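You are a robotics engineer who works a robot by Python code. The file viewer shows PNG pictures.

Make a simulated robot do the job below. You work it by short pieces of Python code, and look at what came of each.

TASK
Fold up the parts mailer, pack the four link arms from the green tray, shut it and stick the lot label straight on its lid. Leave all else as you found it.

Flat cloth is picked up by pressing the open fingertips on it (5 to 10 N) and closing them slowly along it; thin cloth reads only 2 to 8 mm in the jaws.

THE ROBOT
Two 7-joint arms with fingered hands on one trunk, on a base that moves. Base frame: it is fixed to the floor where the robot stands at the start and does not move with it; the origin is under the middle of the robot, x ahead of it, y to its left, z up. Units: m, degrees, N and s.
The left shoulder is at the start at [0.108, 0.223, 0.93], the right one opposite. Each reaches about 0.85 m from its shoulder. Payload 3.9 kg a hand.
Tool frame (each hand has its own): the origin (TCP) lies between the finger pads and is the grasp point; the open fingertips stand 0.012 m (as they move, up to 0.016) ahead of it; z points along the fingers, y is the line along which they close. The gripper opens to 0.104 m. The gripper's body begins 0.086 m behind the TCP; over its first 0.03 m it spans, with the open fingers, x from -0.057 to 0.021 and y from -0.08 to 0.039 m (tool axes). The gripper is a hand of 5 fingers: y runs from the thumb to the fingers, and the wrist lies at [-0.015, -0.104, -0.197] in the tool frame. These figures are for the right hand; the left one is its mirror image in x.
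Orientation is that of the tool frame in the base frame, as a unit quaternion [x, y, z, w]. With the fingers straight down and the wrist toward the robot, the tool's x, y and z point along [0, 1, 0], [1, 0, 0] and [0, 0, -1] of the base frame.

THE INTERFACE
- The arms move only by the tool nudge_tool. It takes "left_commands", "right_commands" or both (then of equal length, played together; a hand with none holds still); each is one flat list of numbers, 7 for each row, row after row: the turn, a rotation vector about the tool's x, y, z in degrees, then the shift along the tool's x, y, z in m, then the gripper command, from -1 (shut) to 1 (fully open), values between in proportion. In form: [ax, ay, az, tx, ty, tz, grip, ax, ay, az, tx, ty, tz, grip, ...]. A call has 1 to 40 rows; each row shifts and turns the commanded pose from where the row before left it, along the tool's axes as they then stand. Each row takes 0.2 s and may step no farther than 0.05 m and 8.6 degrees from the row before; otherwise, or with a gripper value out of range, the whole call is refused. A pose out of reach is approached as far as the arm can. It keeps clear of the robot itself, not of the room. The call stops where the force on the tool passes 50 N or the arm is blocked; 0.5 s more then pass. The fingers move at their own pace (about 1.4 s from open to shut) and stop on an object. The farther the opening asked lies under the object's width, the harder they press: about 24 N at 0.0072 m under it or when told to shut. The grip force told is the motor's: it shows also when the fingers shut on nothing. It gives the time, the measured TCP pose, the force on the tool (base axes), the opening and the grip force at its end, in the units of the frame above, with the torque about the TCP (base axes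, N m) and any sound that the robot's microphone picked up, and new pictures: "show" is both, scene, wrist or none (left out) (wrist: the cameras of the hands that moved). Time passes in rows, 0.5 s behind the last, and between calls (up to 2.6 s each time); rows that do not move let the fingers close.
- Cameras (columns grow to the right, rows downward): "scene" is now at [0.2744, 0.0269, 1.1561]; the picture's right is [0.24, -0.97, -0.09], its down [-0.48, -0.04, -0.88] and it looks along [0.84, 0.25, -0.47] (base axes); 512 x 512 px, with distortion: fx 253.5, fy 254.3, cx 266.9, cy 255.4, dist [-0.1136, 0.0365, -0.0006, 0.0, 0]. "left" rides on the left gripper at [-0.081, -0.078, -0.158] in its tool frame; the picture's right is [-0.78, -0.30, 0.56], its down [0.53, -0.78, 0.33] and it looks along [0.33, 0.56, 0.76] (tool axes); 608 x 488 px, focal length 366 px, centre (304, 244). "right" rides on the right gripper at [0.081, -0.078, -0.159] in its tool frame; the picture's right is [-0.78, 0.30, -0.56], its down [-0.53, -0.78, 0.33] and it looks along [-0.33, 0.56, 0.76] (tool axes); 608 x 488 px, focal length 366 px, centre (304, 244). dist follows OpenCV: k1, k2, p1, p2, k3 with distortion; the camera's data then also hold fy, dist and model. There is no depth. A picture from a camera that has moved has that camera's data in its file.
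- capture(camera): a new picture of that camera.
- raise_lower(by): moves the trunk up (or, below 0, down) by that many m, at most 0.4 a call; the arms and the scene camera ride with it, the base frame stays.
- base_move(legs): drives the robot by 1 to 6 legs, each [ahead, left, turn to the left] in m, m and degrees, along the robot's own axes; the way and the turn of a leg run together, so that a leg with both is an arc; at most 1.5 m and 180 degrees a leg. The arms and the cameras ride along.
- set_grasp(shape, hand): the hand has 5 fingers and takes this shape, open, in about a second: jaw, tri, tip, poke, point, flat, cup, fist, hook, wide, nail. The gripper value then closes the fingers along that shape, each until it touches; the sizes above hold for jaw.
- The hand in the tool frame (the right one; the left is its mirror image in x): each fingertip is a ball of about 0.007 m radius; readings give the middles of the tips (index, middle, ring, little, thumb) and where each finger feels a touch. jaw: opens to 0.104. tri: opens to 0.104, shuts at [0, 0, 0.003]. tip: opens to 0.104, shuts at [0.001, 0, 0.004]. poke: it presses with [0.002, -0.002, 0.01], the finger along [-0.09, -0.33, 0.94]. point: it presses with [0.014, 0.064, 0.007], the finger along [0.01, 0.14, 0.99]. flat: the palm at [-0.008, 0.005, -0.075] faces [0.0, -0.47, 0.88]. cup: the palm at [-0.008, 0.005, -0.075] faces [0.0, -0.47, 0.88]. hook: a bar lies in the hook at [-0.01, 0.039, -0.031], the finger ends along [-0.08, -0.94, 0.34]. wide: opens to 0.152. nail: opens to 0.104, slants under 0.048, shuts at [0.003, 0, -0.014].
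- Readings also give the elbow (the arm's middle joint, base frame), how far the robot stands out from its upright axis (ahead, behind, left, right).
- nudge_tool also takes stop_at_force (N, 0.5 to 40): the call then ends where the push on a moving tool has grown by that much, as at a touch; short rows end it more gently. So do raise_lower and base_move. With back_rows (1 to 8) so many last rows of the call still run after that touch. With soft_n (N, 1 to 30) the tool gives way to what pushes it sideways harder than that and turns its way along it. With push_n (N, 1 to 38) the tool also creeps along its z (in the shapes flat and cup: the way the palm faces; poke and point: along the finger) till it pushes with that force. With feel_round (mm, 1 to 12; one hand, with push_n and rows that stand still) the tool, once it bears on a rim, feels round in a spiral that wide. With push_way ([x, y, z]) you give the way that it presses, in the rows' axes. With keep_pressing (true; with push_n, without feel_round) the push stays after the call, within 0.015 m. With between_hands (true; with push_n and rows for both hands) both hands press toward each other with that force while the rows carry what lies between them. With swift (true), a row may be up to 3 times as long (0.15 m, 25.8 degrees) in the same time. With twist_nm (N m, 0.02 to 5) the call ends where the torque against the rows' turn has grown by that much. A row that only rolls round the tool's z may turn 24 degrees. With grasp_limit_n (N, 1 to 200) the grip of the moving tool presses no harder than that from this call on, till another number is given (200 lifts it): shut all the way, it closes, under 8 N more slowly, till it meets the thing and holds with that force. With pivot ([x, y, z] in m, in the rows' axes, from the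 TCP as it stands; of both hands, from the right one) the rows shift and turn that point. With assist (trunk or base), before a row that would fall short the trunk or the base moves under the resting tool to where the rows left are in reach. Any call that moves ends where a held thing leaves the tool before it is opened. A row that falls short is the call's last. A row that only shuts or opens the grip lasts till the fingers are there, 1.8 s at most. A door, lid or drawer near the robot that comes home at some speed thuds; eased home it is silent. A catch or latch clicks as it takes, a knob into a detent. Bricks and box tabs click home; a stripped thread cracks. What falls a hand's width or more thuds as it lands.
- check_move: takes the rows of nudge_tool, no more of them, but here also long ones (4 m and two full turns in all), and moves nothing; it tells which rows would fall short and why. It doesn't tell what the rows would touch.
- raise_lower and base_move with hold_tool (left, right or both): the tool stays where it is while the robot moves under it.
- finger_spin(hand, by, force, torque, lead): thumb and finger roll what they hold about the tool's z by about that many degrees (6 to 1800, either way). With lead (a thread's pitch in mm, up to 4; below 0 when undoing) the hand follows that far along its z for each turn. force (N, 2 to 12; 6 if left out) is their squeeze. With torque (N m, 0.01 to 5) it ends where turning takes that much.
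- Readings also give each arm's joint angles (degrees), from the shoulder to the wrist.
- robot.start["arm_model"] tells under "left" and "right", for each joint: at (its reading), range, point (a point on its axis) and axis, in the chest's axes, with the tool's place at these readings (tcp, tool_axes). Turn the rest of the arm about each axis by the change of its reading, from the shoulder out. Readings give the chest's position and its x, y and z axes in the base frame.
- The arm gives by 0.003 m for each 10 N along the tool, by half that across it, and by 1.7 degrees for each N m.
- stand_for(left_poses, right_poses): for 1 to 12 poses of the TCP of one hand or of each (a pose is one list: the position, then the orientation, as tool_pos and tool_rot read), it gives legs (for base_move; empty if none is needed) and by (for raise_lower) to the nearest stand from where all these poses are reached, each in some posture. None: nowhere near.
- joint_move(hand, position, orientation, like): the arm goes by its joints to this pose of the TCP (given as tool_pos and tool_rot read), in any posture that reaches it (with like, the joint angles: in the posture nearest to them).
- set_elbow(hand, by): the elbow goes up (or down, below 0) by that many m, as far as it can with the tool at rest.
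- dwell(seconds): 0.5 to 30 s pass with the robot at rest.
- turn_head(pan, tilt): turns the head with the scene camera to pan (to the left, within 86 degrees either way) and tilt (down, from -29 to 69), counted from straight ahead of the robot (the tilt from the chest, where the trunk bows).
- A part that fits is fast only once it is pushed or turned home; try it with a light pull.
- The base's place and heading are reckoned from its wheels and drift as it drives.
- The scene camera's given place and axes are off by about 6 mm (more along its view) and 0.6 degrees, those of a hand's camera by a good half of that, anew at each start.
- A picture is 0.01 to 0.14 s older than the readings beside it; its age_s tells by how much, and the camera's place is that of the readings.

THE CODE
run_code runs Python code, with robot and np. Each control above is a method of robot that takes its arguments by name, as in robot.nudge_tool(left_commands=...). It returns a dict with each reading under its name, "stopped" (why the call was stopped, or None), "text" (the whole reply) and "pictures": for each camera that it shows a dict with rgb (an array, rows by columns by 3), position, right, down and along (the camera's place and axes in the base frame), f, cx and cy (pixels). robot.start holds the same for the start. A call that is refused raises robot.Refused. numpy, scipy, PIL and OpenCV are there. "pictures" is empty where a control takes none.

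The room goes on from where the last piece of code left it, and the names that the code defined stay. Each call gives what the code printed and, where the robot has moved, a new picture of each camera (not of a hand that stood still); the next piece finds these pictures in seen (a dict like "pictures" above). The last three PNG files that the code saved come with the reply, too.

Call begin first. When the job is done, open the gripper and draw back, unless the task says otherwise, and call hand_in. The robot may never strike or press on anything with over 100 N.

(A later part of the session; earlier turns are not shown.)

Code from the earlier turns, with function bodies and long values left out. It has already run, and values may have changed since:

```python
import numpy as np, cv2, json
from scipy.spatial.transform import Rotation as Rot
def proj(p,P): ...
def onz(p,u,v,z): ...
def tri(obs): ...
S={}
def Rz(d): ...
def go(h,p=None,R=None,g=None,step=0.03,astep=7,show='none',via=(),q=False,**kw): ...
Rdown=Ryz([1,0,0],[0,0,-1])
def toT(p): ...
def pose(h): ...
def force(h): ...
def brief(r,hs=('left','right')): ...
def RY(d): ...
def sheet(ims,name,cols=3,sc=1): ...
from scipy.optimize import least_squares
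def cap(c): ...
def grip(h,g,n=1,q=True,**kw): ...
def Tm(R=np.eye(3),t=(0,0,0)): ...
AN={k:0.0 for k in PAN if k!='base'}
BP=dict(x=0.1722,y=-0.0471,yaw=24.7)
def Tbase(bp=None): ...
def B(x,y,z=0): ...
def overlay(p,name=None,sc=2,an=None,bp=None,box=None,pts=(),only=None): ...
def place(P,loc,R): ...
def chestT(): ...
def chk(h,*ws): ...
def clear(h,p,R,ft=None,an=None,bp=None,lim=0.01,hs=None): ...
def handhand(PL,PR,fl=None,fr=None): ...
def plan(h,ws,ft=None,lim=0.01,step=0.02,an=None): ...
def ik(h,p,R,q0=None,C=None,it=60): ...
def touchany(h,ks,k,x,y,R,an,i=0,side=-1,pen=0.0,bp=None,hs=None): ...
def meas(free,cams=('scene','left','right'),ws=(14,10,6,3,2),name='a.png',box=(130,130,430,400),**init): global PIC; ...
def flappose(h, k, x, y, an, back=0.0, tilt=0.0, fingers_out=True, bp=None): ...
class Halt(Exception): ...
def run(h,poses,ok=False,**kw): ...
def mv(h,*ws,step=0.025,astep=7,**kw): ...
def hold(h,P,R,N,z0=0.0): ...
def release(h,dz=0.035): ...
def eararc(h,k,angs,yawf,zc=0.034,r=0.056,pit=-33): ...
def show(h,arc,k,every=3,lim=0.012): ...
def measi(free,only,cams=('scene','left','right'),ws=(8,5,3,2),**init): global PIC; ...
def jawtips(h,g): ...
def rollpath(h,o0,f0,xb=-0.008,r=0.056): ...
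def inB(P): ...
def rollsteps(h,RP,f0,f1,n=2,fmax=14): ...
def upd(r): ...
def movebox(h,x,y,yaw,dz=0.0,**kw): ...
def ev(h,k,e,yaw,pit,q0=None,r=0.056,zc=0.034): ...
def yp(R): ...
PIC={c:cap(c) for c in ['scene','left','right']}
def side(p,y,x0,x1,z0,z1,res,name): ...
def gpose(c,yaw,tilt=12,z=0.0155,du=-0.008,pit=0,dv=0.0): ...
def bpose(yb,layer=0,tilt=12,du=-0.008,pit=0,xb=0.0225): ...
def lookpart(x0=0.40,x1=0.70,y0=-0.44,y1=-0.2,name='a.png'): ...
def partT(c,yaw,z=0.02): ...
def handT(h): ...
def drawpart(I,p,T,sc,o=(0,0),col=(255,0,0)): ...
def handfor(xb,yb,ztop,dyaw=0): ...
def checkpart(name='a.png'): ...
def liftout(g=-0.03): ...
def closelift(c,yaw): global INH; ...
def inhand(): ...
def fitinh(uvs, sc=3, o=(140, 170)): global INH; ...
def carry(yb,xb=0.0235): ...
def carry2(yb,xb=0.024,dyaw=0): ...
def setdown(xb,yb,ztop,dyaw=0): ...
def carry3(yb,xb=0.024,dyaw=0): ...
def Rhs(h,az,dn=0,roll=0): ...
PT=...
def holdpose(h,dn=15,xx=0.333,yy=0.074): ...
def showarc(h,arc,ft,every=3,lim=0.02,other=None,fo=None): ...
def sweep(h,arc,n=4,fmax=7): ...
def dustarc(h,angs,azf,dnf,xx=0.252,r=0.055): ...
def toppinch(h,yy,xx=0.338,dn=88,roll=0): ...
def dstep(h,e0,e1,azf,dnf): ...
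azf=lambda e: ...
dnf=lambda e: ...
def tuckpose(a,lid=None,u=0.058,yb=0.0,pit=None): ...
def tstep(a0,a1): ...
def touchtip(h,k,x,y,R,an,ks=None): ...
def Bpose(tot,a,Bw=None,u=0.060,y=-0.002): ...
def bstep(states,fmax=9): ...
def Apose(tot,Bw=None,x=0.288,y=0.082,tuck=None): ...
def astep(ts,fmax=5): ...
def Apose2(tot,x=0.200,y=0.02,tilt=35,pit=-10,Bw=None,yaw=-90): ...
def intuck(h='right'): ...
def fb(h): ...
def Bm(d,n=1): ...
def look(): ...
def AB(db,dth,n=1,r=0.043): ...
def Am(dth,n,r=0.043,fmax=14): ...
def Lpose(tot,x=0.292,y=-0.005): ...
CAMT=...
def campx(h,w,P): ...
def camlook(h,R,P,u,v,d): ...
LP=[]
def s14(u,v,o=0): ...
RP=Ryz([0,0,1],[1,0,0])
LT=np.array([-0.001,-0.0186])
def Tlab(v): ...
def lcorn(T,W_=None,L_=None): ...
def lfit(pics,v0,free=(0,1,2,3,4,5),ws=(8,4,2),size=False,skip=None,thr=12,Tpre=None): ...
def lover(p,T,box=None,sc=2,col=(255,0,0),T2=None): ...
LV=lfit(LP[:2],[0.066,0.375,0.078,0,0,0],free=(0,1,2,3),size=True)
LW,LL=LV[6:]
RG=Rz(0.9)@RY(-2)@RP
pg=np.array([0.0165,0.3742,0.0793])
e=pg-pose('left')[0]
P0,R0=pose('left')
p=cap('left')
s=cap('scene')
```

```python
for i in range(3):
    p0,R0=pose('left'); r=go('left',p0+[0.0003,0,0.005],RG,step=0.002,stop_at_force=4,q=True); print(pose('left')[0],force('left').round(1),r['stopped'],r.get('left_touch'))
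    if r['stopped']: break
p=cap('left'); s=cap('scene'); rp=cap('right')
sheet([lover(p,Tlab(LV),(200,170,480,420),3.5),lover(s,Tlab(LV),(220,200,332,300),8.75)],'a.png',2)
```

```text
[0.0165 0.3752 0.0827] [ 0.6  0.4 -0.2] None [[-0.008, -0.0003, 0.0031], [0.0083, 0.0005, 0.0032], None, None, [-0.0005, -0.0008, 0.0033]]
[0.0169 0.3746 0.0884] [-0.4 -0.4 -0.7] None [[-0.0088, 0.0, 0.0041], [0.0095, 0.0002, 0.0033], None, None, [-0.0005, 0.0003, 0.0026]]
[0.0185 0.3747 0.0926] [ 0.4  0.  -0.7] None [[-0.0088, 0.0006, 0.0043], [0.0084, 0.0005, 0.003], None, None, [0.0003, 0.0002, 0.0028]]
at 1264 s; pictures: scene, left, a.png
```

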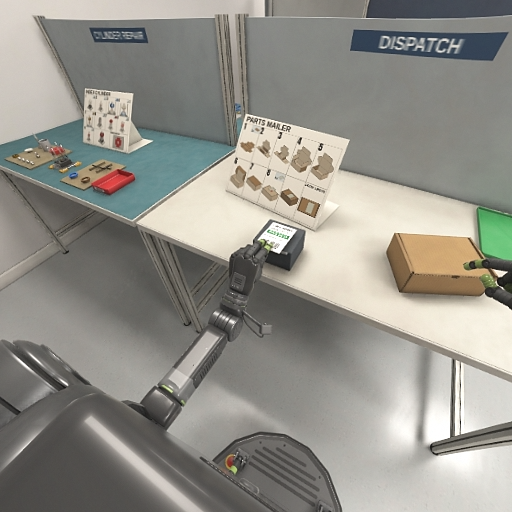

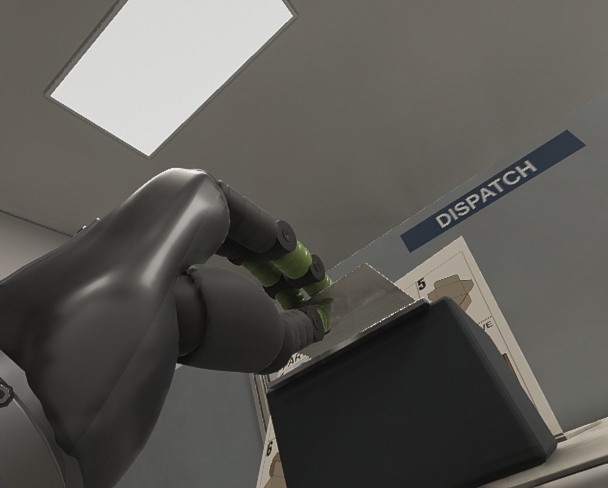

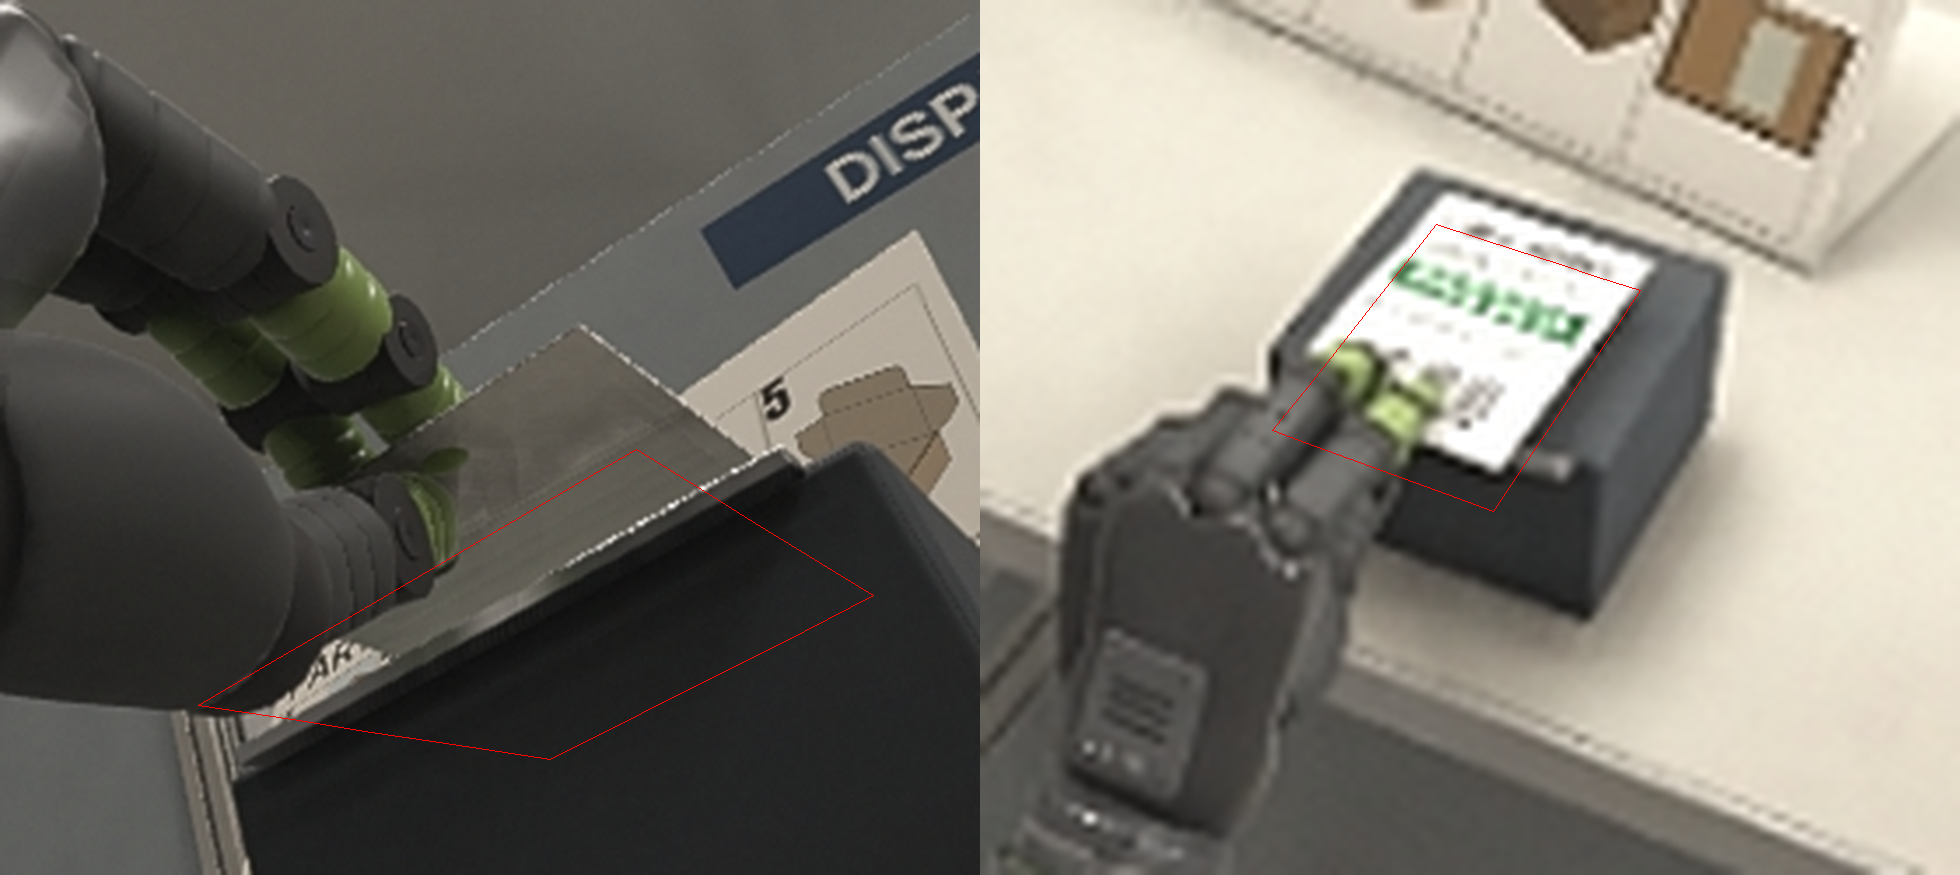

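```python
p0,R0=pose('left')
mv('left',(p0+[0,0,0.05],RG),step=0.008,q=True)
p1=cap('left'); s1=cap('scene'); H1=handT('left')
mv('left',(np.array([-0.02,0.30,0.19]),RG),step=0.012,q=True); print(S.get('left_touch'))
p2=cap('left'); s2=cap('scene'); H2=handT('left')
Tg=np.linalg.inv(Tm(RG,[0.0165,0.3751,0.0772]))@Tlab(LV)
sheet([lover(p1,H1@Tg,(200,170,480,420),3),lover(p2,H2@Tg,(200,170,480,420),3)],'a.png',2)
```

```text
[[-0.009, 0.0009, 0.0036], [0.0091, -0.0005, 0.0031], None, None, [0.0006, -0.0008, 0.0036]]
at 1268 s; pictures: scene, left, a.png
```

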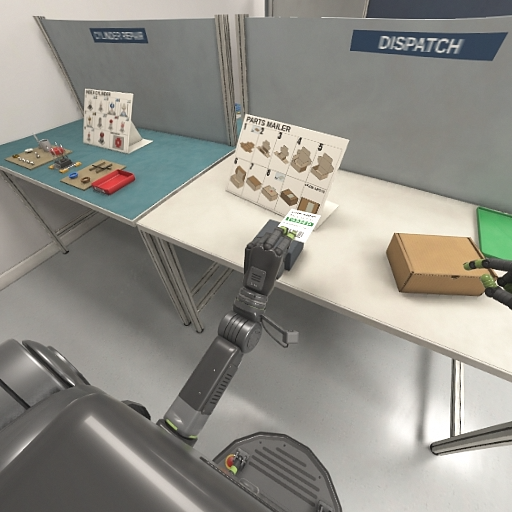

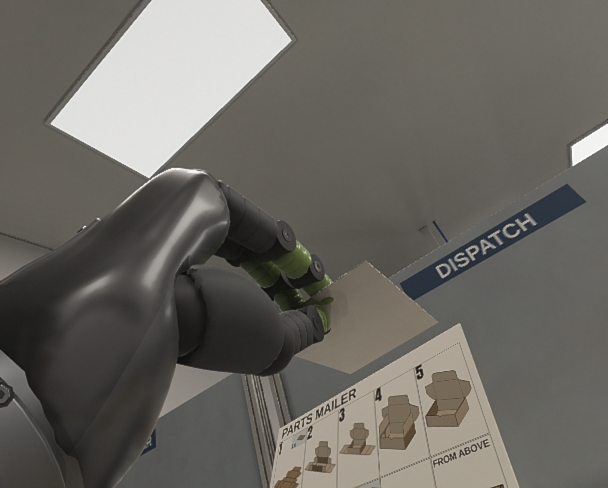

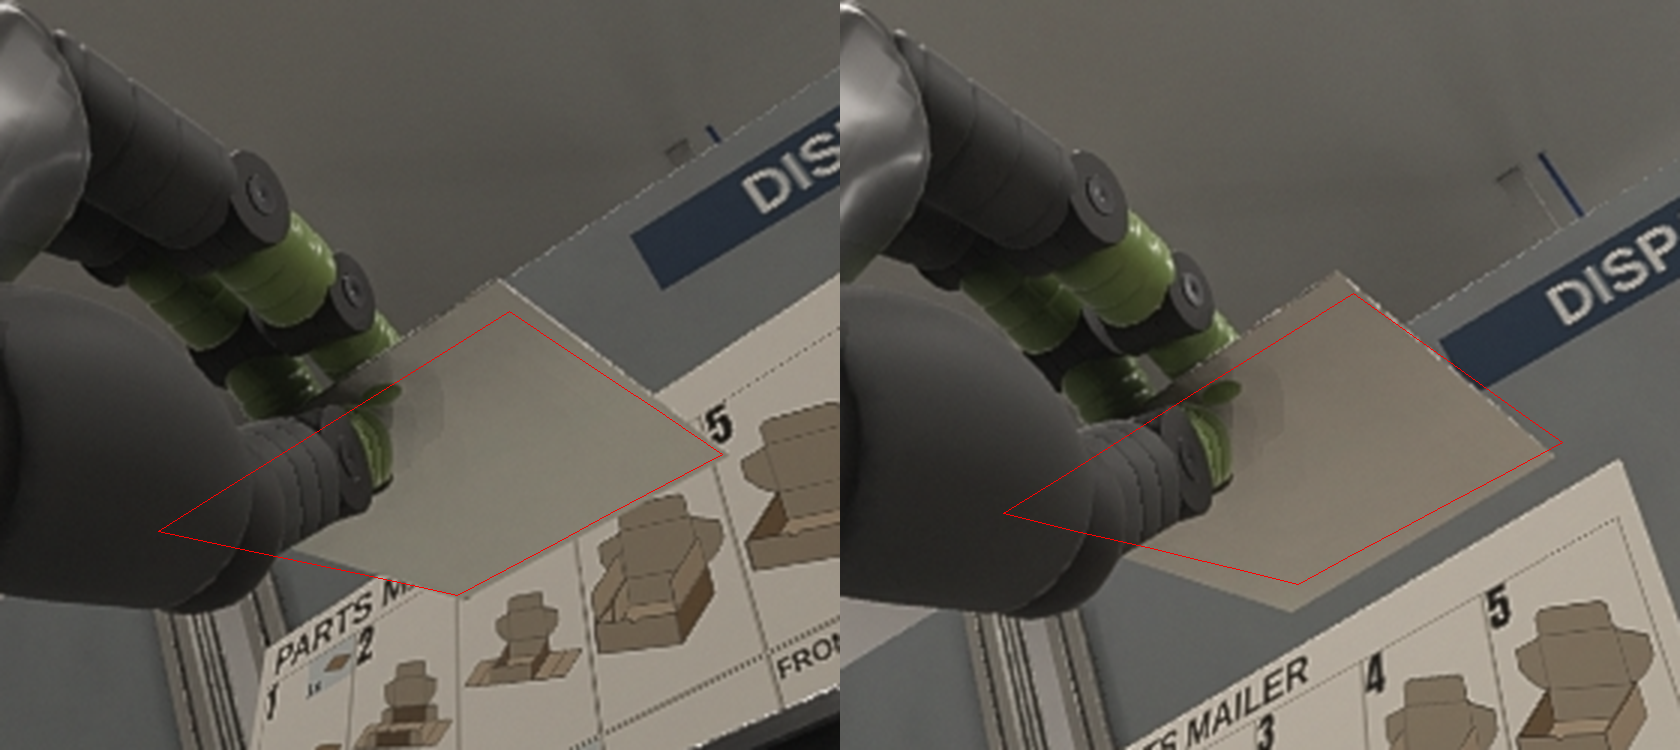

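```python
grip('left',-1,3,grasp_limit_n=14); print(S['left_finger_force'],S['left_fingertips'],S['left_touch'])
p3=cap('left'); H3=handT('left')
upd(robot.dwell(seconds=3)); p4=cap('left'); H4=handT('left')
sheet([lover(p3,H3@Tg,(200,170,480,420),3),lover(p4,H4@Tg,(200,170,480,420),3)],'a.png',2)
```

```text
14.3 [[-0.0086, 0.0054, 0.0037], [0.0089, 0.0048, 0.0037], [0.0246, -0.005, -0.0651], [0.036, -0.0059, -0.0694], [0.0003, -0.0047, 0.0019]] [[-0.009, 0.0012, 0.0026], [0.0089, 0.0001, 0.0024], None, None, [-0.0004, 0.0002, 0.0036]]
at 1272 s; pictures: scene, a.png
```

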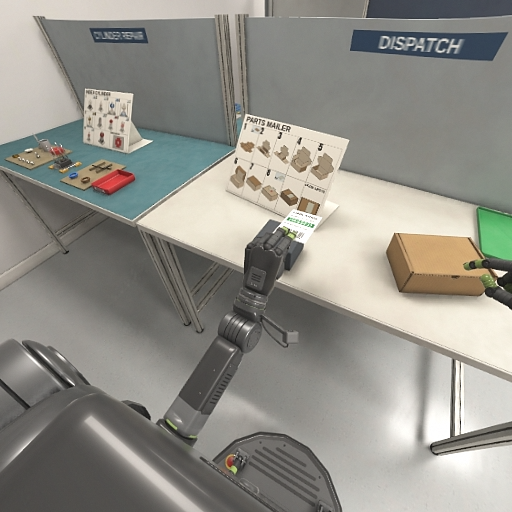

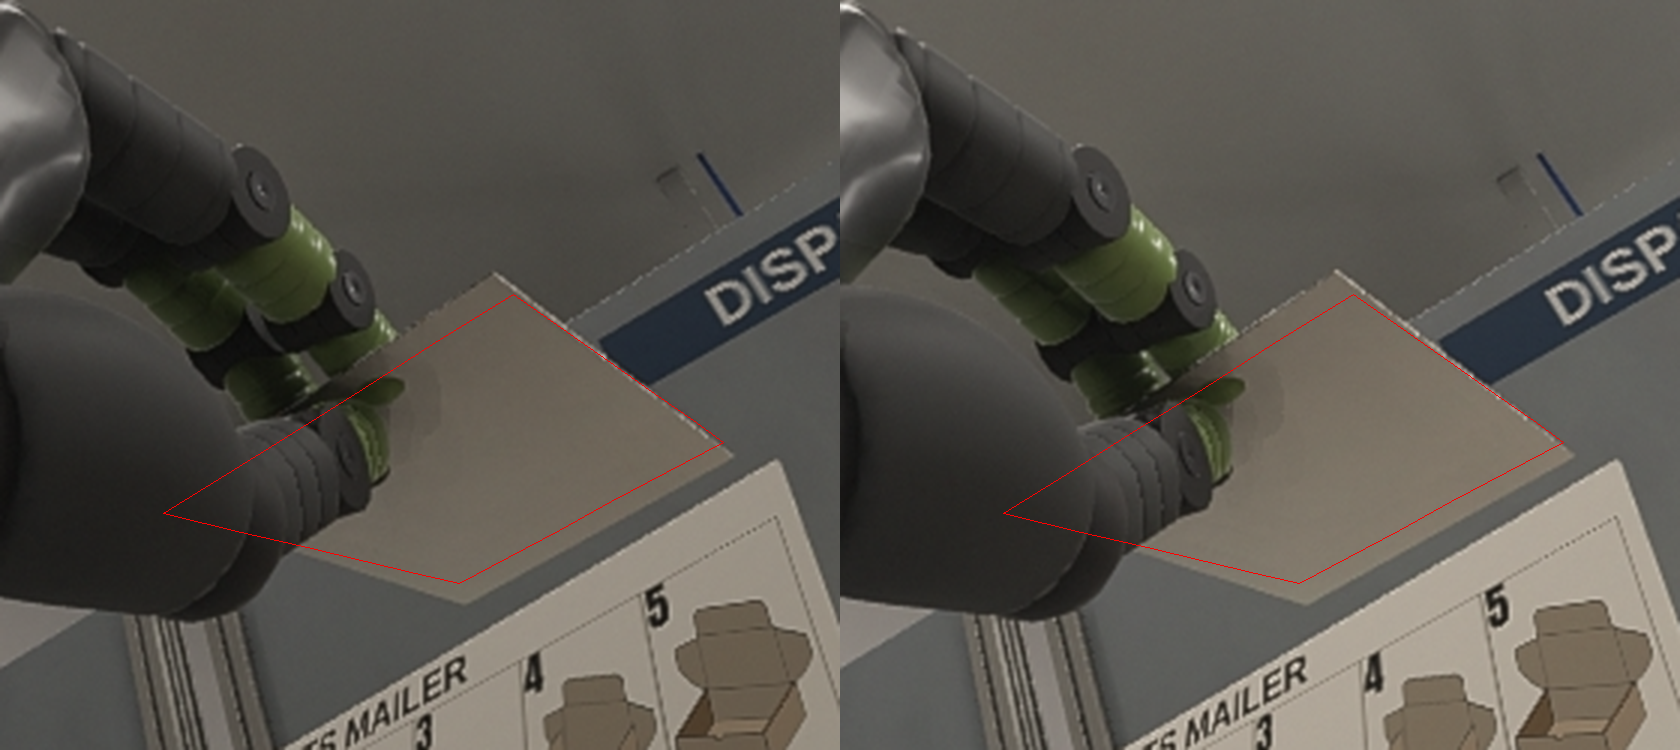

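```python
def Tplace(slope,lift=0.0,zl=0.0810,dx=0,dy=0,dyaw=0):
    # label frame with far edge on lid
    far=np.array([LT[0]+LL/2+dx,LT[1]+dy,zl+lift]); R=Rz(dyaw)@RY(slope)
    return Tbase()@Tm(R,far-R@np.array([LL/2,0,0]))
def handfor(TL): Hh=TL@np.linalg.inv(Tg); return Hh[:3,3],Hh[:3,:3]
wl=handfor(Tplace(17)); print(wl[0],clear('left',*wl,ft=jawtips('left',-1),lim=0.03))
for dx,dy in [(0.16,-0.30),(0.12,-0.30),(0.14,-0.38),(0.10,-0.36)]:
    C=chestT().copy(); C[:3,3]+=[dx,dy,0]
    q,e,a_,pts=ik('left',*wl,None,C,200); print(dx,dy,'L',q.round(),round(e,4),pts[3].round(2),pts[5].round(2))
    for yw in (60,85):
        R=Rz(BP['yaw']+yw)@RY(-5)@Rdown; wr=(place(B(0.050,-0.0186,0.089),PT['right'][0],R),R)
        q,e,a_,pts=ik('right',*wr,None,C,200); print('    R',yw,q.round(),round(e,4),handhand(wl,wr,jawtips('left',-1),PT['right']),clear('right',*wr,ft=PT['right'],lim=0.02))
```

```text
[ 0.1987 -0.0961  0.1156] {'F': ('th2', 4), 'lid': ('th2', 8), 'tuck': ('th2', 9), 'table': ('wrist', 18)}
0.16 -0.3 L [  0. -22. -14.  93.  40.  37. -72.] 0.0001 [-0.3  -0.1   0.05] [-0.01 -0.17  0.07]
    R 60 [ 83. -15. -72.   2. 111. -70. -77.] 0.0104 ('ind3', 'th2', 53) {'lid': ('ind3', 1)}
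    R 85 [ 82.  -6. -78.  19. 118. -80. -88.] 0.085 ('ind3', 'th3', 75) {'lid': ('ind3', 1)}
0.12 -0.3 L [  8. -22. -11.  85.  41.  38. -71.] 0.0001 [-0.3  -0.1   0.05] [-0.01 -0.17  0.07]
    R 60 [ 83. -14. -71.   2. 110. -69. -78.] 0.0495 ('ind3', 'th2', 53) {'lid': ('ind3', 1)}
    R 85 [ 82.  -6. -77.  19. 118. -80. -88.] 0.1206 ('ind3', 'th3', 75) {'lid': ('ind3', 1)}
0.14 -0.38 L [  2. -23.   0.  96.  28.  25. -56.] 0.0 [-0.31 -0.18  0.05] [-0.01 -0.17  0.07]
    R 60 [ 82. -21. -67.   2. 104. -65. -72.] 0.0594 ('ind3', 'th2', 53) {'lid': ('ind3', 1)}
    R 85 [ 83. -18. -82.   7. 122. -73. -91.] 0.101 ('ind3', 'th3', 75) {'lid': ('ind3', 1)}
0.1 -0.36 L [ 10. -22.  -0.  87.  32.  29. -60.] 0.0001 [-0.31 -0.16  0.05] [-0.01 -0.17  0.07]
    R 60 [ 81. -19. -68.   2. 105. -66. -74.] 0.0905 ('ind3', 'th2', 53) {'lid': ('ind3', 1)}
    R 85 [ 83. -16. -79.   6. 121. -74. -93.] 0.1303 ('ind3', 'th3', 75) {'lid': ('ind3', 1)}
at 1272 s; pictures: none, as the robot has not moved
```

```python
cen0=toT([S['robot x, y, heading'][0],S['robot x, y, heading'][1],0.86]); hd0=S['robot x, y, heading'][2]-12.4; print(cen0,hd0)
def Cat(cx,cy,hd):
    D=Tm(Rz(hd),(cx,cy,0))@np.linalg.inv(Tm(Rz(hd0),(cen0[0],cen0[1],0))); return D@chestT()
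for bx,by,hd in [(-0.58,0.0,23),(-0.54,0.0,23),(-0.54,-0.06,23),(-0.54,0.0,30),(-0.52,0.03,15)]:
    c=B(bx,by); C=Cat(c[0],c[1],hd)
    q,e,a_,pts=ik('left',*wl,[0,20,-15,100,25,30,-20],C,200); print(bx,by,hd,c.round(2),'L',q.round(),round(e,4),pts[3].round(2),pts[5].round(2))
    for yw,pt in ((45,-10),(60,-15),(70,-20)):
        R=Rz(BP['yaw']+yw)@RY(pt)@Rdown; wr=(place(B(0.050,-0.0186,0.089),PT['right'][0],R),R)
        q,e,a_,pts=ik('right',*wr,None,C,200); print('    R',yw,pt,q.round(),round(e,4),handhand(wl,wr,jawtips('left',-1),PT['right']),clear('right',*wr,ft=PT['right'],lim=0.02))
```

```text
[-0.4909  0.1088  0.    ] 0.5
-0.58 0.0 23 [-0.3  -0.29  0.  ] L [ -1. -23. -17.  92.  20.  21. -47.] 0.0002 [-0.31 -0.2   0.05] [-0.01 -0.17  0.07]
    R 45 -10 [ 78.  32. -86.  80.  77. -38.   4.] 0.0 ('ind3', 'th1', 37) {'lid': ('ind3', 1)}
    R 60 -15 [ 75.  30. -81.  67. 107. -40. -40.] 0.0 ('ind3', 'th2', 56) {'lid': ('ind3', 1), 'sR': ('ring2', 20)}
    R 70 -20 [ 71.  25. -73.  52. 120. -51. -65.] 0.0 ('ind3', 'th3', 67) {'B': ('ring1', 15), 'lid': ('ind3', 1), 'eBR': ('ring2', 19), 'dR': ('th1', 14), 'oR': ('th1', 15), 'sR': ('th1', 10), 'iR': ('th1', 11)}
-0.54 0.0 23 [-0.26 -0.28  0.  ] L [ -8. -23. -20.  98.  18.  22. -46.] 0.0001 [-0.31 -0.2   0.05] [-0.01 -0.17  0.07]
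    R 45 -10 [ 77.  37. -86.  91.  69. -40.  14.] 0.0 ('ind3', 'th1', 37) {'lid': ('ind3', 1)}
    R 60 -15 [ 75.  36. -85.  80. 101. -36. -30.] 0.0 ('ind3', 'th2', 56) {'lid': ('ind3', 1), 'sR': ('ring2', 20)}
    R 70 -20 [ 70.  33. -76.  68. 118. -44. -58.] 0.0 ('ind3', 'th3', 67) {'B': ('ring1', 15), 'lid': ('ind3', 1), 'eBR': ('ring2', 19), 'dR': ('th1', 14), 'oR': ('th1', 15), 'sR': ('th1', 10), 'iR': ('th1', 11)}
-0.54 -0.06 23 [-0.24 -0.33  0.  ] L [ -9. -16. -16. 105.  21.  17. -42.] 0.0 [-0.3  -0.23  0.04] [-0.01 -0.17  0.07]
    R 45 -10 [ 77.  29. -86.  89.  62. -42.  22.] 0.0001 ('ind3', 'th1', 37) {'lid': ('ind3', 1)}
    R 60 -15 [ 77.  29. -87.  78.  94. -33. -20.] 0.0 ('ind3', 'th2', 56) {'lid': ('ind3', 1), 'sR': ('ring2', 20)}
    R 70 -20 [ 71.  26. -79.  68. 114. -40. -51.] 0.0 ('ind3', 'th3', 67) {'B': ('ring1', 15), 'lid': ('ind3', 1), 'eBR': ('ring2', 19), 'dR': ('th1', 14), 'oR': ('th1', 15), 'sR': ('th1', 10), 'iR': ('th1', 11)}
-0.54 0.0 30 [-0.26 -0.28  0.  ] L [ -6. -23. -25.  94.  17.  21. -45.] 0.0001 [-0.31 -0.21  0.05] [-0.01 -0.17  0.07]
    R 45 -10 [ 76.  47. -85.  98.  64. -40.  20.] 0.0001 ('ind3', 'th1', 37) {'lid': ('ind3', 1)}
    R 60 -15 [ 75.  47. -86.  88.  98. -32. -24.] 0.0 ('ind3', 'th2', 56) {'lid': ('ind3', 1), 'sR': ('ring2', 20)}
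    R 70 -20 [ 69.  44. -77.  77. 118. -40. -54.] 0.0 ('ind3', 'th3', 67) {'B': ('ring1', 15), 'lid': ('ind3', 1), 'eBR': ('ring2', 19), 'dR': ('th1', 14), 'oR': ('th1', 15), 'sR': ('th1', 10), 'iR': ('th1', 11)}
-0.52 0.03 15 [-0.25 -0.24  0.  ] L [-12. -23. -20. 102.  25.  27. -56.] 0.0 [-0.31 -0.17  0.05] [-0.01 -0.17  0.07]
    R 45 -10 [ 78.  32. -87.  89.  75. -39.   6.] 0.0001 ('ind3', 'th1', 37) {'lid': ('ind3', 1)}
    R 60 -15 [ 75.  30. -83.  76. 106. -39. -37.] 0.0 ('ind3', 'th2', 56) {'lid': ('ind3', 1), 'sR': ('ring2', 20)}
    R 70 -20 [ 70.  26. -75.  63. 119. -49. -62.] 0.0001 ('ind3', 'th3', 67) {'B': ('ring1', 15), 'lid': ('ind3', 1), 'eBR': ('ring2', 19), 'dR': ('th1', 14), 'oR': ('th1', 15), 'sR': ('th1', 10), 'iR': ('th1', 11)}
at 1272 s; pictures: none, as the robot has not moved
```

```python
p0,R0=pose('left'); mv('left',(p0+[0,0,0.02],RG),step=0.01,q=True)
r=upd(robot.turn_head(pan=-60,tilt=58))
```

```text
at 1276 s; pictures: scene, left
```

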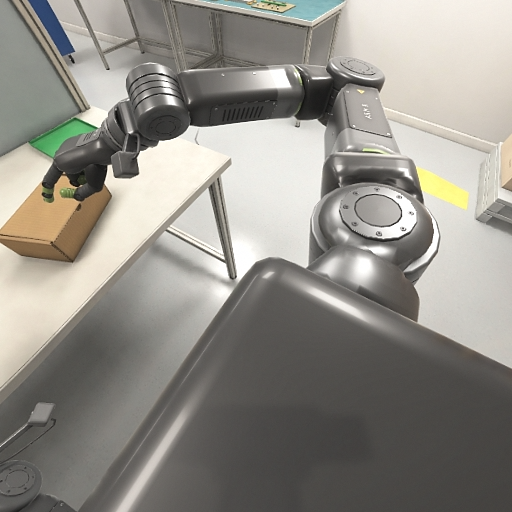

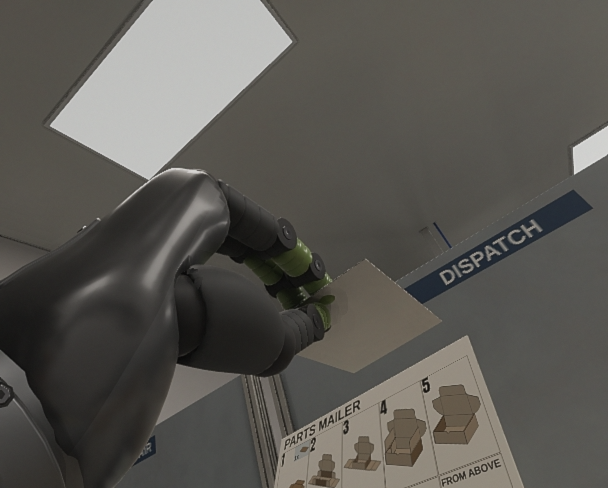

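```python
upd(robot.turn_head(pan=0,tilt=52))
tgt=B(-0.59,-0.08)[:2]; print(tgt)
mid=tgt-0.16*np.array([np.cos(np.radians(25)),np.sin(np.radians(25))])
d=Rz(-hd0)[:2,:2]@(mid-cen0[:2]); print(mid,d)
r=upd(robot.base_move(legs=[[float(d[0]),float(d[1]),0],[0,0,24.5]])); brief(r)
cen=toT([S['robot x, y, heading'][0],S['robot x, y, heading'][1],0.86]); print(cen,S['robot x, y, heading'][2]-12.4)
```

```text
[-0.2741 -0.3703]
[-0.4191 -0.438 ] [ 0.067  -0.5474]
t=1282 stop=None
  l p=[-0.069  -0.0739  0.2112] F=[0.5 0.5 0.7] w=0.0000 ff=14.7 q=[-8, 0, -3, 118, 7, 21, -10]
  r p=[ 0.0698 -0.4263  0.2213] F=[-0.6 -0.4  0.4] w=0.0956 ff=0.0 q=[82, 72, -76, 127, 66, -44, 31]
  | left_touch: [[-0.0098, 0.0015, 0.0024], [0.0092, 0.0002, 0.003], -, -, [0.0004, 0.0007, 0.003]]
[-0.4207 -0.4421  0.    ] 24.5
at 1282 s; pictures: scene, right, left
```

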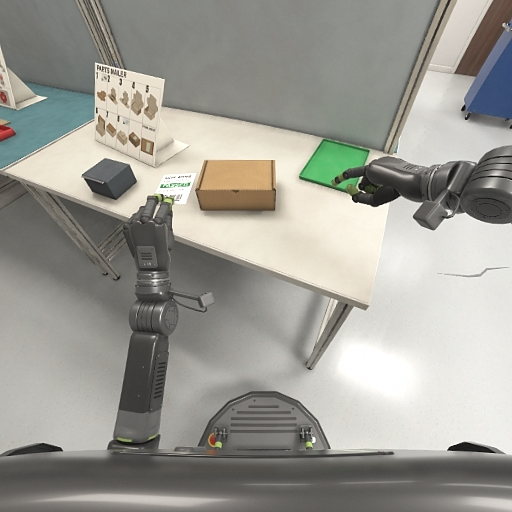

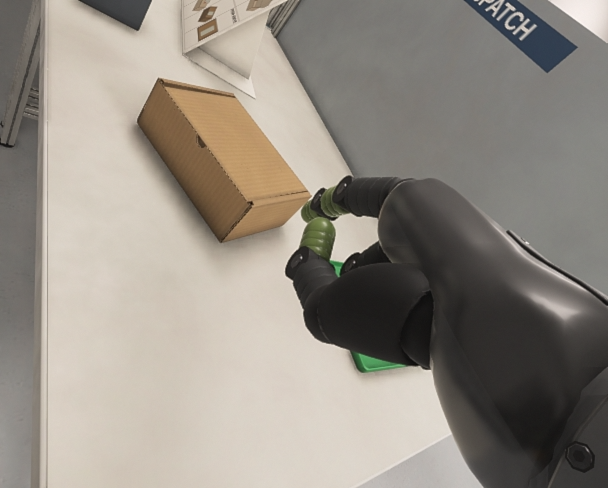

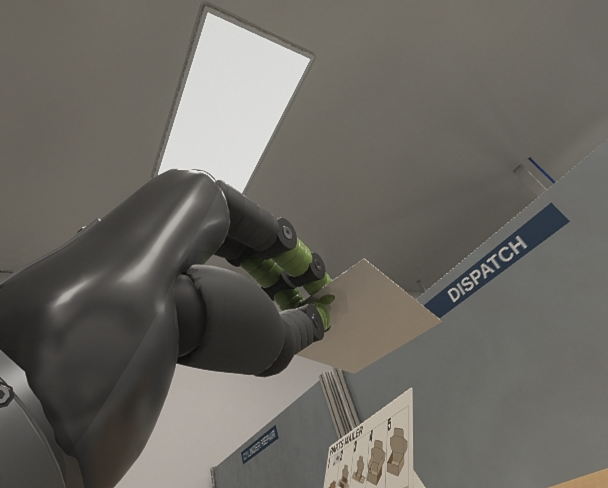

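```python
s=cap('scene'); leg=onz(s,308,369,-0.86); print(leg, np.linalg.norm(leg[:2]-tgt), np.linalg.norm(onz(s,262,391,-0.86+0.2)[:2]-cen[:2]))
r=upd(robot.base_move(legs=[[0.15,0,0]])); brief(r)
AN['lid']=91.5; AN['tuck']=88
meas(['x','y','yaw'],cams=('scene','right'),box=(150,120,400,340))
overlay(PIC['right'],'b.png',1.6)
wl=handfor(Tplace(17)); wu=handfor(Tplace(17,0.05)); chk('left',wu,wl)
```

```text
[ 0.0405 -0.4897 -0.86  ] 0.3364625747033147 0.2648867098380813
t=1284 stop=None
  l p=[ 0.0646 -0.0123  0.211 ] F=[-0.1 -0.9 -0.3] w=0.0000 ff=14.2 q=[-8, 0, -3, 118, 7, 21, -10]
  r p=[ 0.2046 -0.3647  0.2207] F=[ 1.  -0.2  0.2] w=0.0956 ff=0.2 q=[82, 72, -76, 127, 66, -44, 31]
  | left_touch: [[-0.0104, 0.001, 0.0033], [0.0088, 0.0003, 0.0028], -, -, [-0.0005, -0.0001, 0.0025]]
fit {'x': 0.2339, 'y': -0.0599, 'yaw': 23.7} n 485 med 0.51
every row is in reach
at 1284 s; pictures: scene, right, left, a.png, b.png
```

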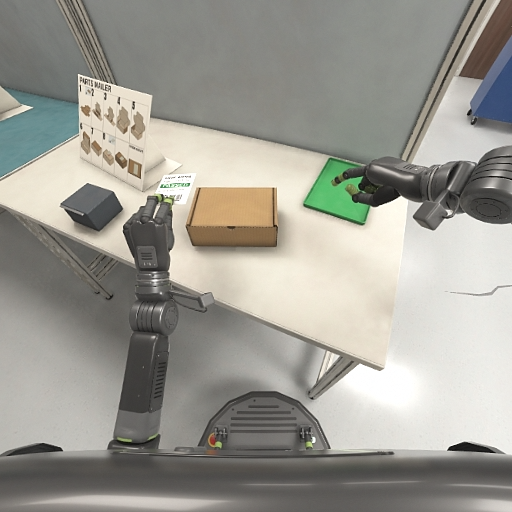

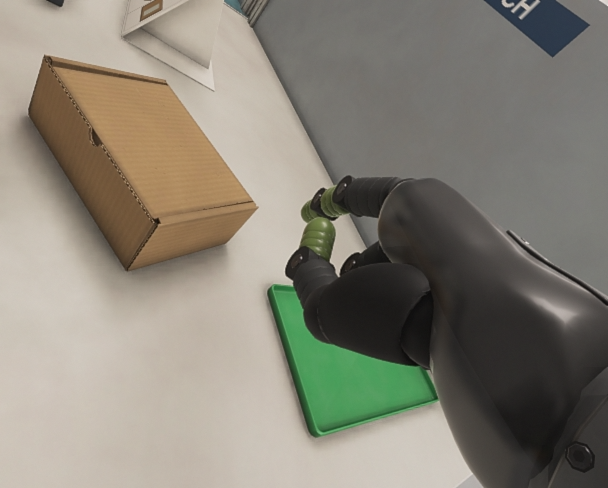

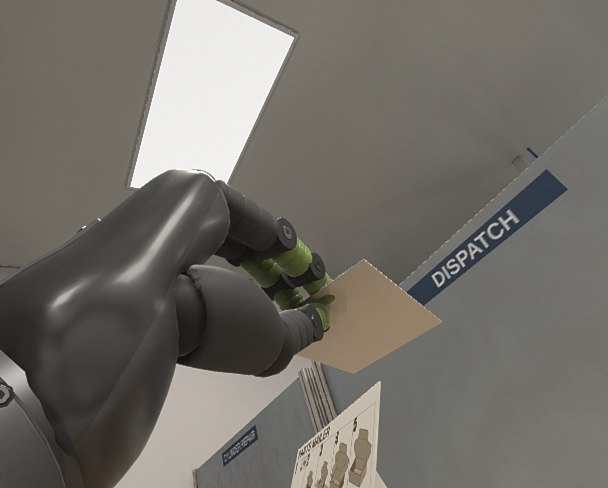

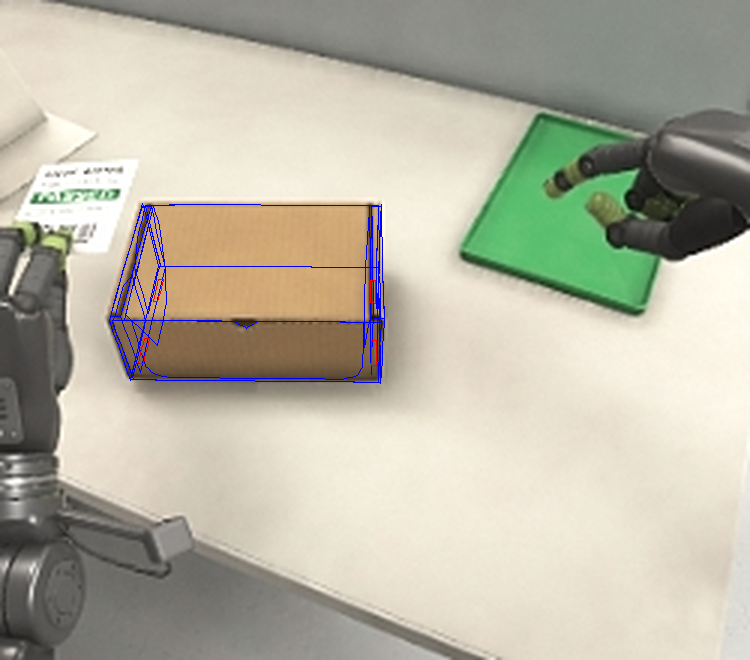

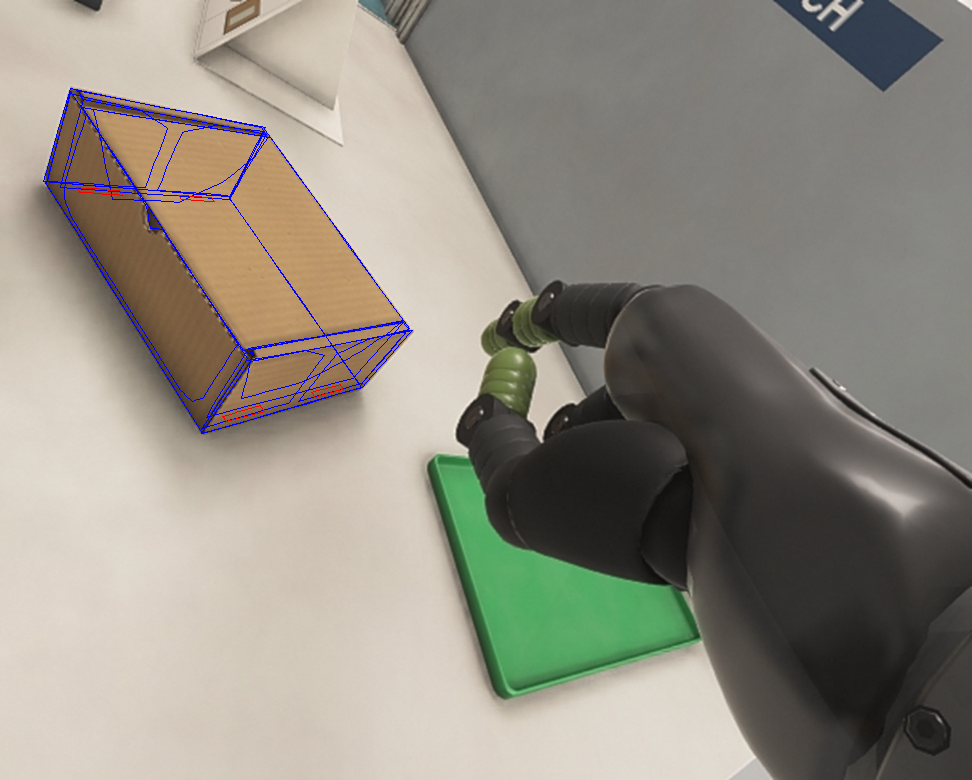

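```python
FT=np.array(S['left_fingertips'])
wr=camlook('right',Rz(BP['yaw']+50)@RY(-5)@Rdown,B(0,-0.015,0.09),160,250,0.29); print(inB(wr[0]),inB(wr[0]+wr[1]@CAMT['right'][0]),handhand(wu,wr,FT,PT['right']))
plan('left',[wu],ft=FT,lim=0.03); plan('right',[wr],ft=PT['right'],lim=0.04); chk('right',wr)
```

```text
[[ 0.0253 -0.0975  0.1933]] [[-0.0956 -0.1156  0.3449]] ('ind2', 'th2', 69)
[ 0.198 -0.095  0.166] [  3 -21  -8 102  -1   6 -21] e0.000 {} ('cam', 'th2', 167)
[ 0.296 -0.139  0.196] [ 89  19 -79  63  88 -57  -7] e0.000 {} ('ind3', 'th2', 214)
every row is in reach
at 1284 s; pictures: scene
```

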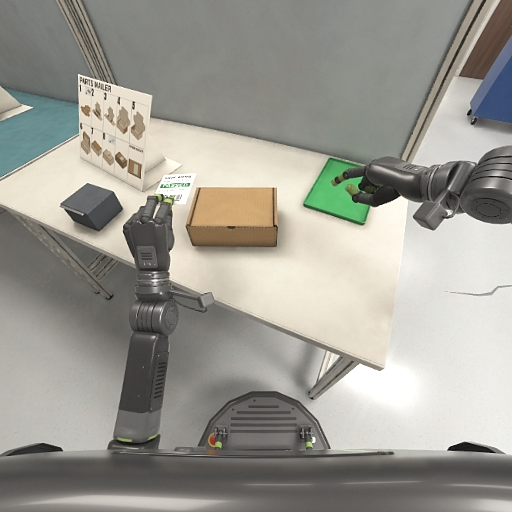

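```python
mv('left',(wu[0]+[-0.02,0,0.03],wu[1]),wu,step=0.012,astep=4,q=True); brief(S,('left',))
mv('right',wr,step=0.02,q=True)
meas(['x','y','yaw'],cams=('scene','right'),name=None); PIC['left']=cap('left')
def T2v(T): 
    e=Rot.from_matrix(T[:3,:3]).as_euler('ZYX',degrees=True); return np.array(list(T[:3,3])+list(e))
TL0=handT('left')@Tg
sheet([lover(PIC['right'],TL0,(0,100,320,400),3),lover(PIC['left'],TL0,(200,170,520,470),3)],'a.png',2)
lover(PIC['scene'],TL0,(170,150,310,280),6).save('b.png')
```

```text
t=1290 stop=None
  l p=[ 0.1975 -0.0949  0.166 ] F=[-0.5  0.2 -0.4] w=0.0000 ff=13.9 q=[19, 13, -43, 103, 98, 44, -91]
  | left_touch: [[-0.0093, -0.0002, 0.0036], [0.009, 0.0002, 0.0029], -, -, [0.0001, 0.0, 0.0031]]
fit {'x': 0.2359, 'y': -0.06, 'yaw': 24.0} n 348 med 0.66
at 1293 s; pictures: scene, right, left, a.png, b.png
```

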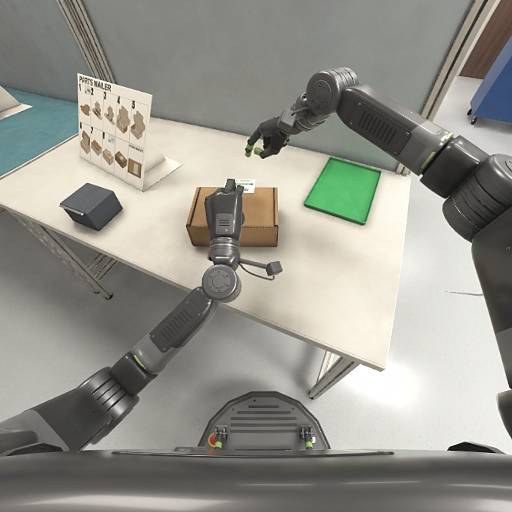

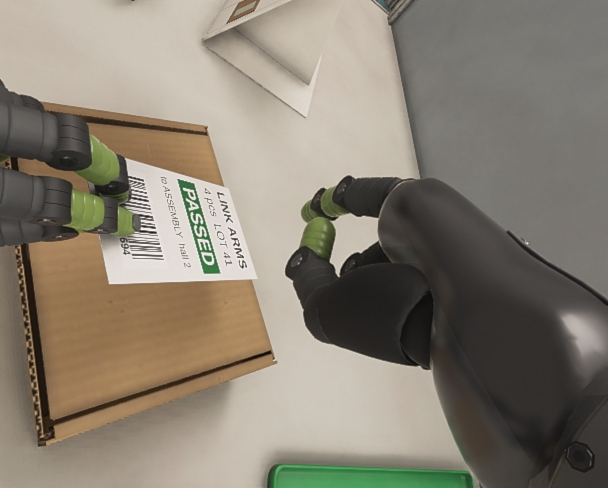

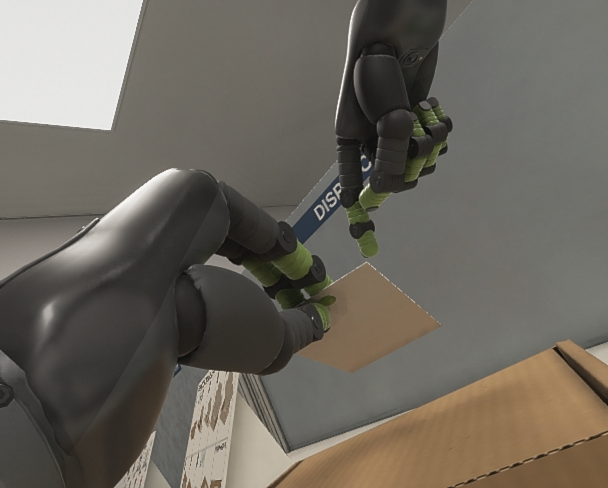

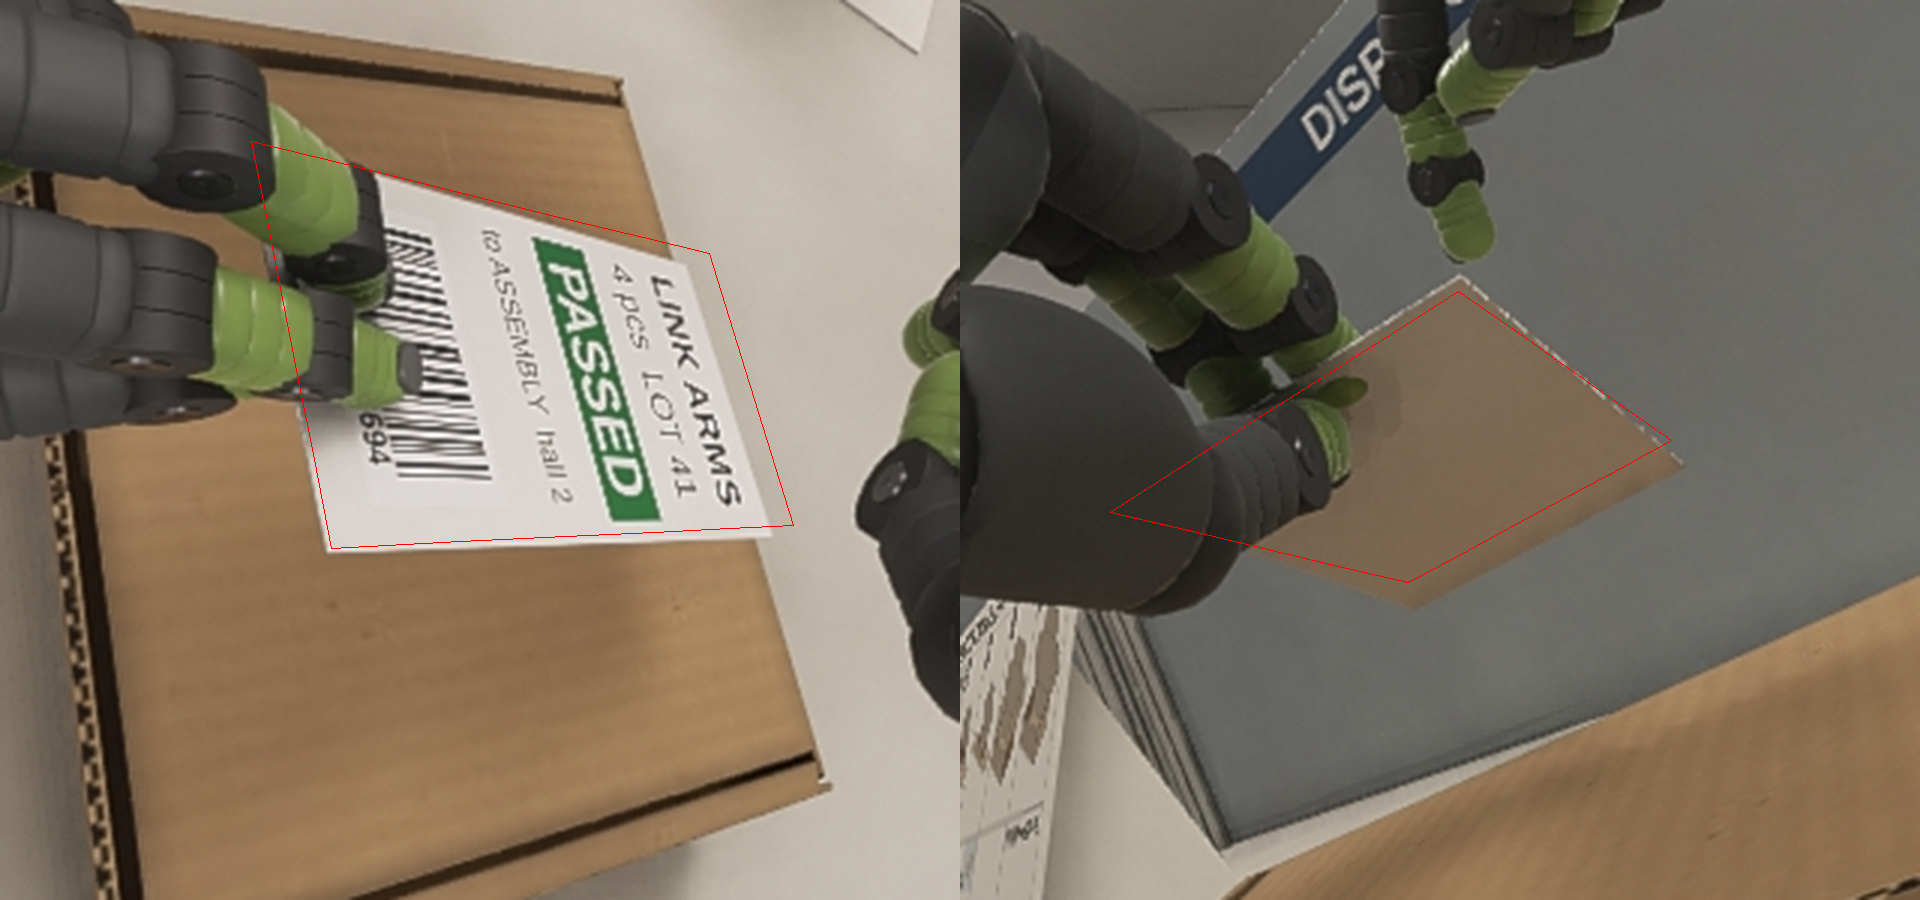

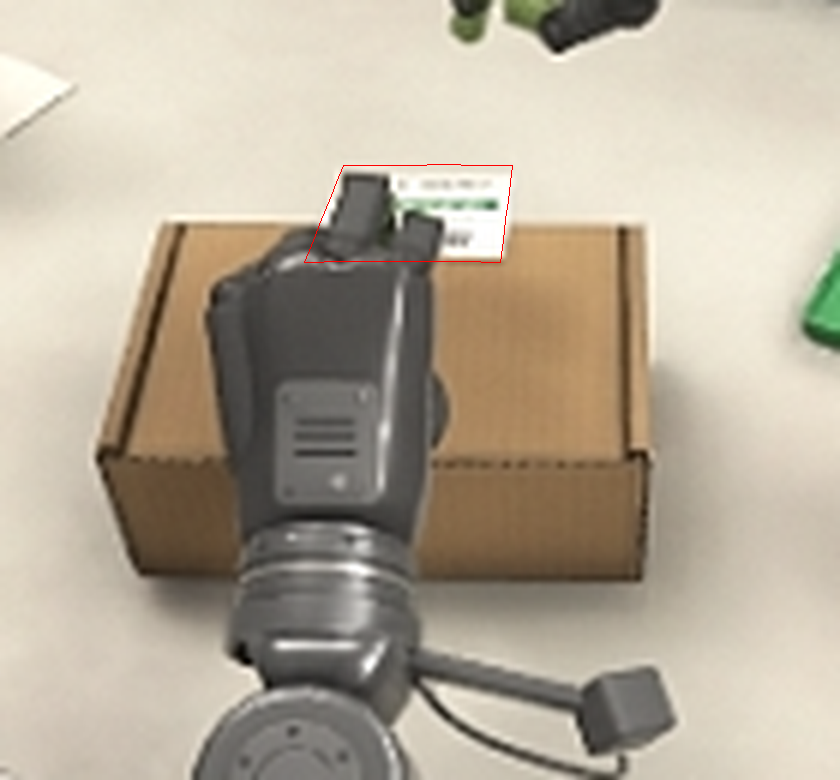

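```python
def cfit(obs,v0):
    def rs(v):
        c=lcorn(Tlab(v)); return np.concatenate([proj(p,c[k])[0]-np.array(uv) for p,k,uv in obs])
    so=least_squares(rs,v0,x_scale=[.001]*3+[1]*3); print('res',so.fun.round(1)); return so.x
def z3(u,v,x0,y0,sc=3,o=0): return ((u-o)/sc+x0-0.5,v/sc+y0-0.5)
obs=[(PIC['right'],0,z3(687,264,0,100)),(PIC['right'],1,z3(772,537,0,100)),(PIC['right'],2,z3(328,552,0,100)),(PIC['left'],0,z3(1417,609,200,170,3,960)),(PIC['left'],1,z3(1685,464,200,170,3,960)),(PIC['left'],2,z3(1461,275,200,170,3,960))]
v=cfit(obs,T2v(TL0)); print(T2v(np.linalg.inv(Tbase())@Tlab(v)).round(4))
v2=lfit([PIC['right']],v,ws=(4,2)); print(T2v(np.linalg.inv(Tbase())@Tlab(v2)).round(4))
print(inB(lcorn(Tlab(v))).round(4))
print('hand in label frame', (np.linalg.inv(Tlab(v))@handT('left')).round(3))
overlay(PIC['right'],'a.png',3,box=(0,80,320,460))
```

```text
res [-0.5  0.8 -0.4 -0.2  0.6  0.5 -0.5 -0.6  0.1 -0.3 -0.6  0.5]
[-0.0029 -0.0169  0.1463  0.6172 20.9643 -0.1637]
label [ 0.2393 -0.0783  0.1527 24.645  21.3962 -0.2156  0.0757  0.1133] n 82 med 0.17
[-0.0043 -0.0181  0.1497  0.6011 21.3962 -0.2156]
[[ 0.0496  0.0215  0.1259]
 [ 0.0505 -0.0542  0.1261]
 [-0.0553 -0.0554  0.1667]
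 [-0.0562  0.0204  0.1665]]
hand in label frame [[ 0.009 -0.105  0.994 -0.049]
 [ 1.    -0.006 -0.01   0.002]
 [ 0.007  0.994  0.105 -0.   ]
 [ 0.     0.     0.     1.   ]]
at 1293 s; pictures: a.png
```

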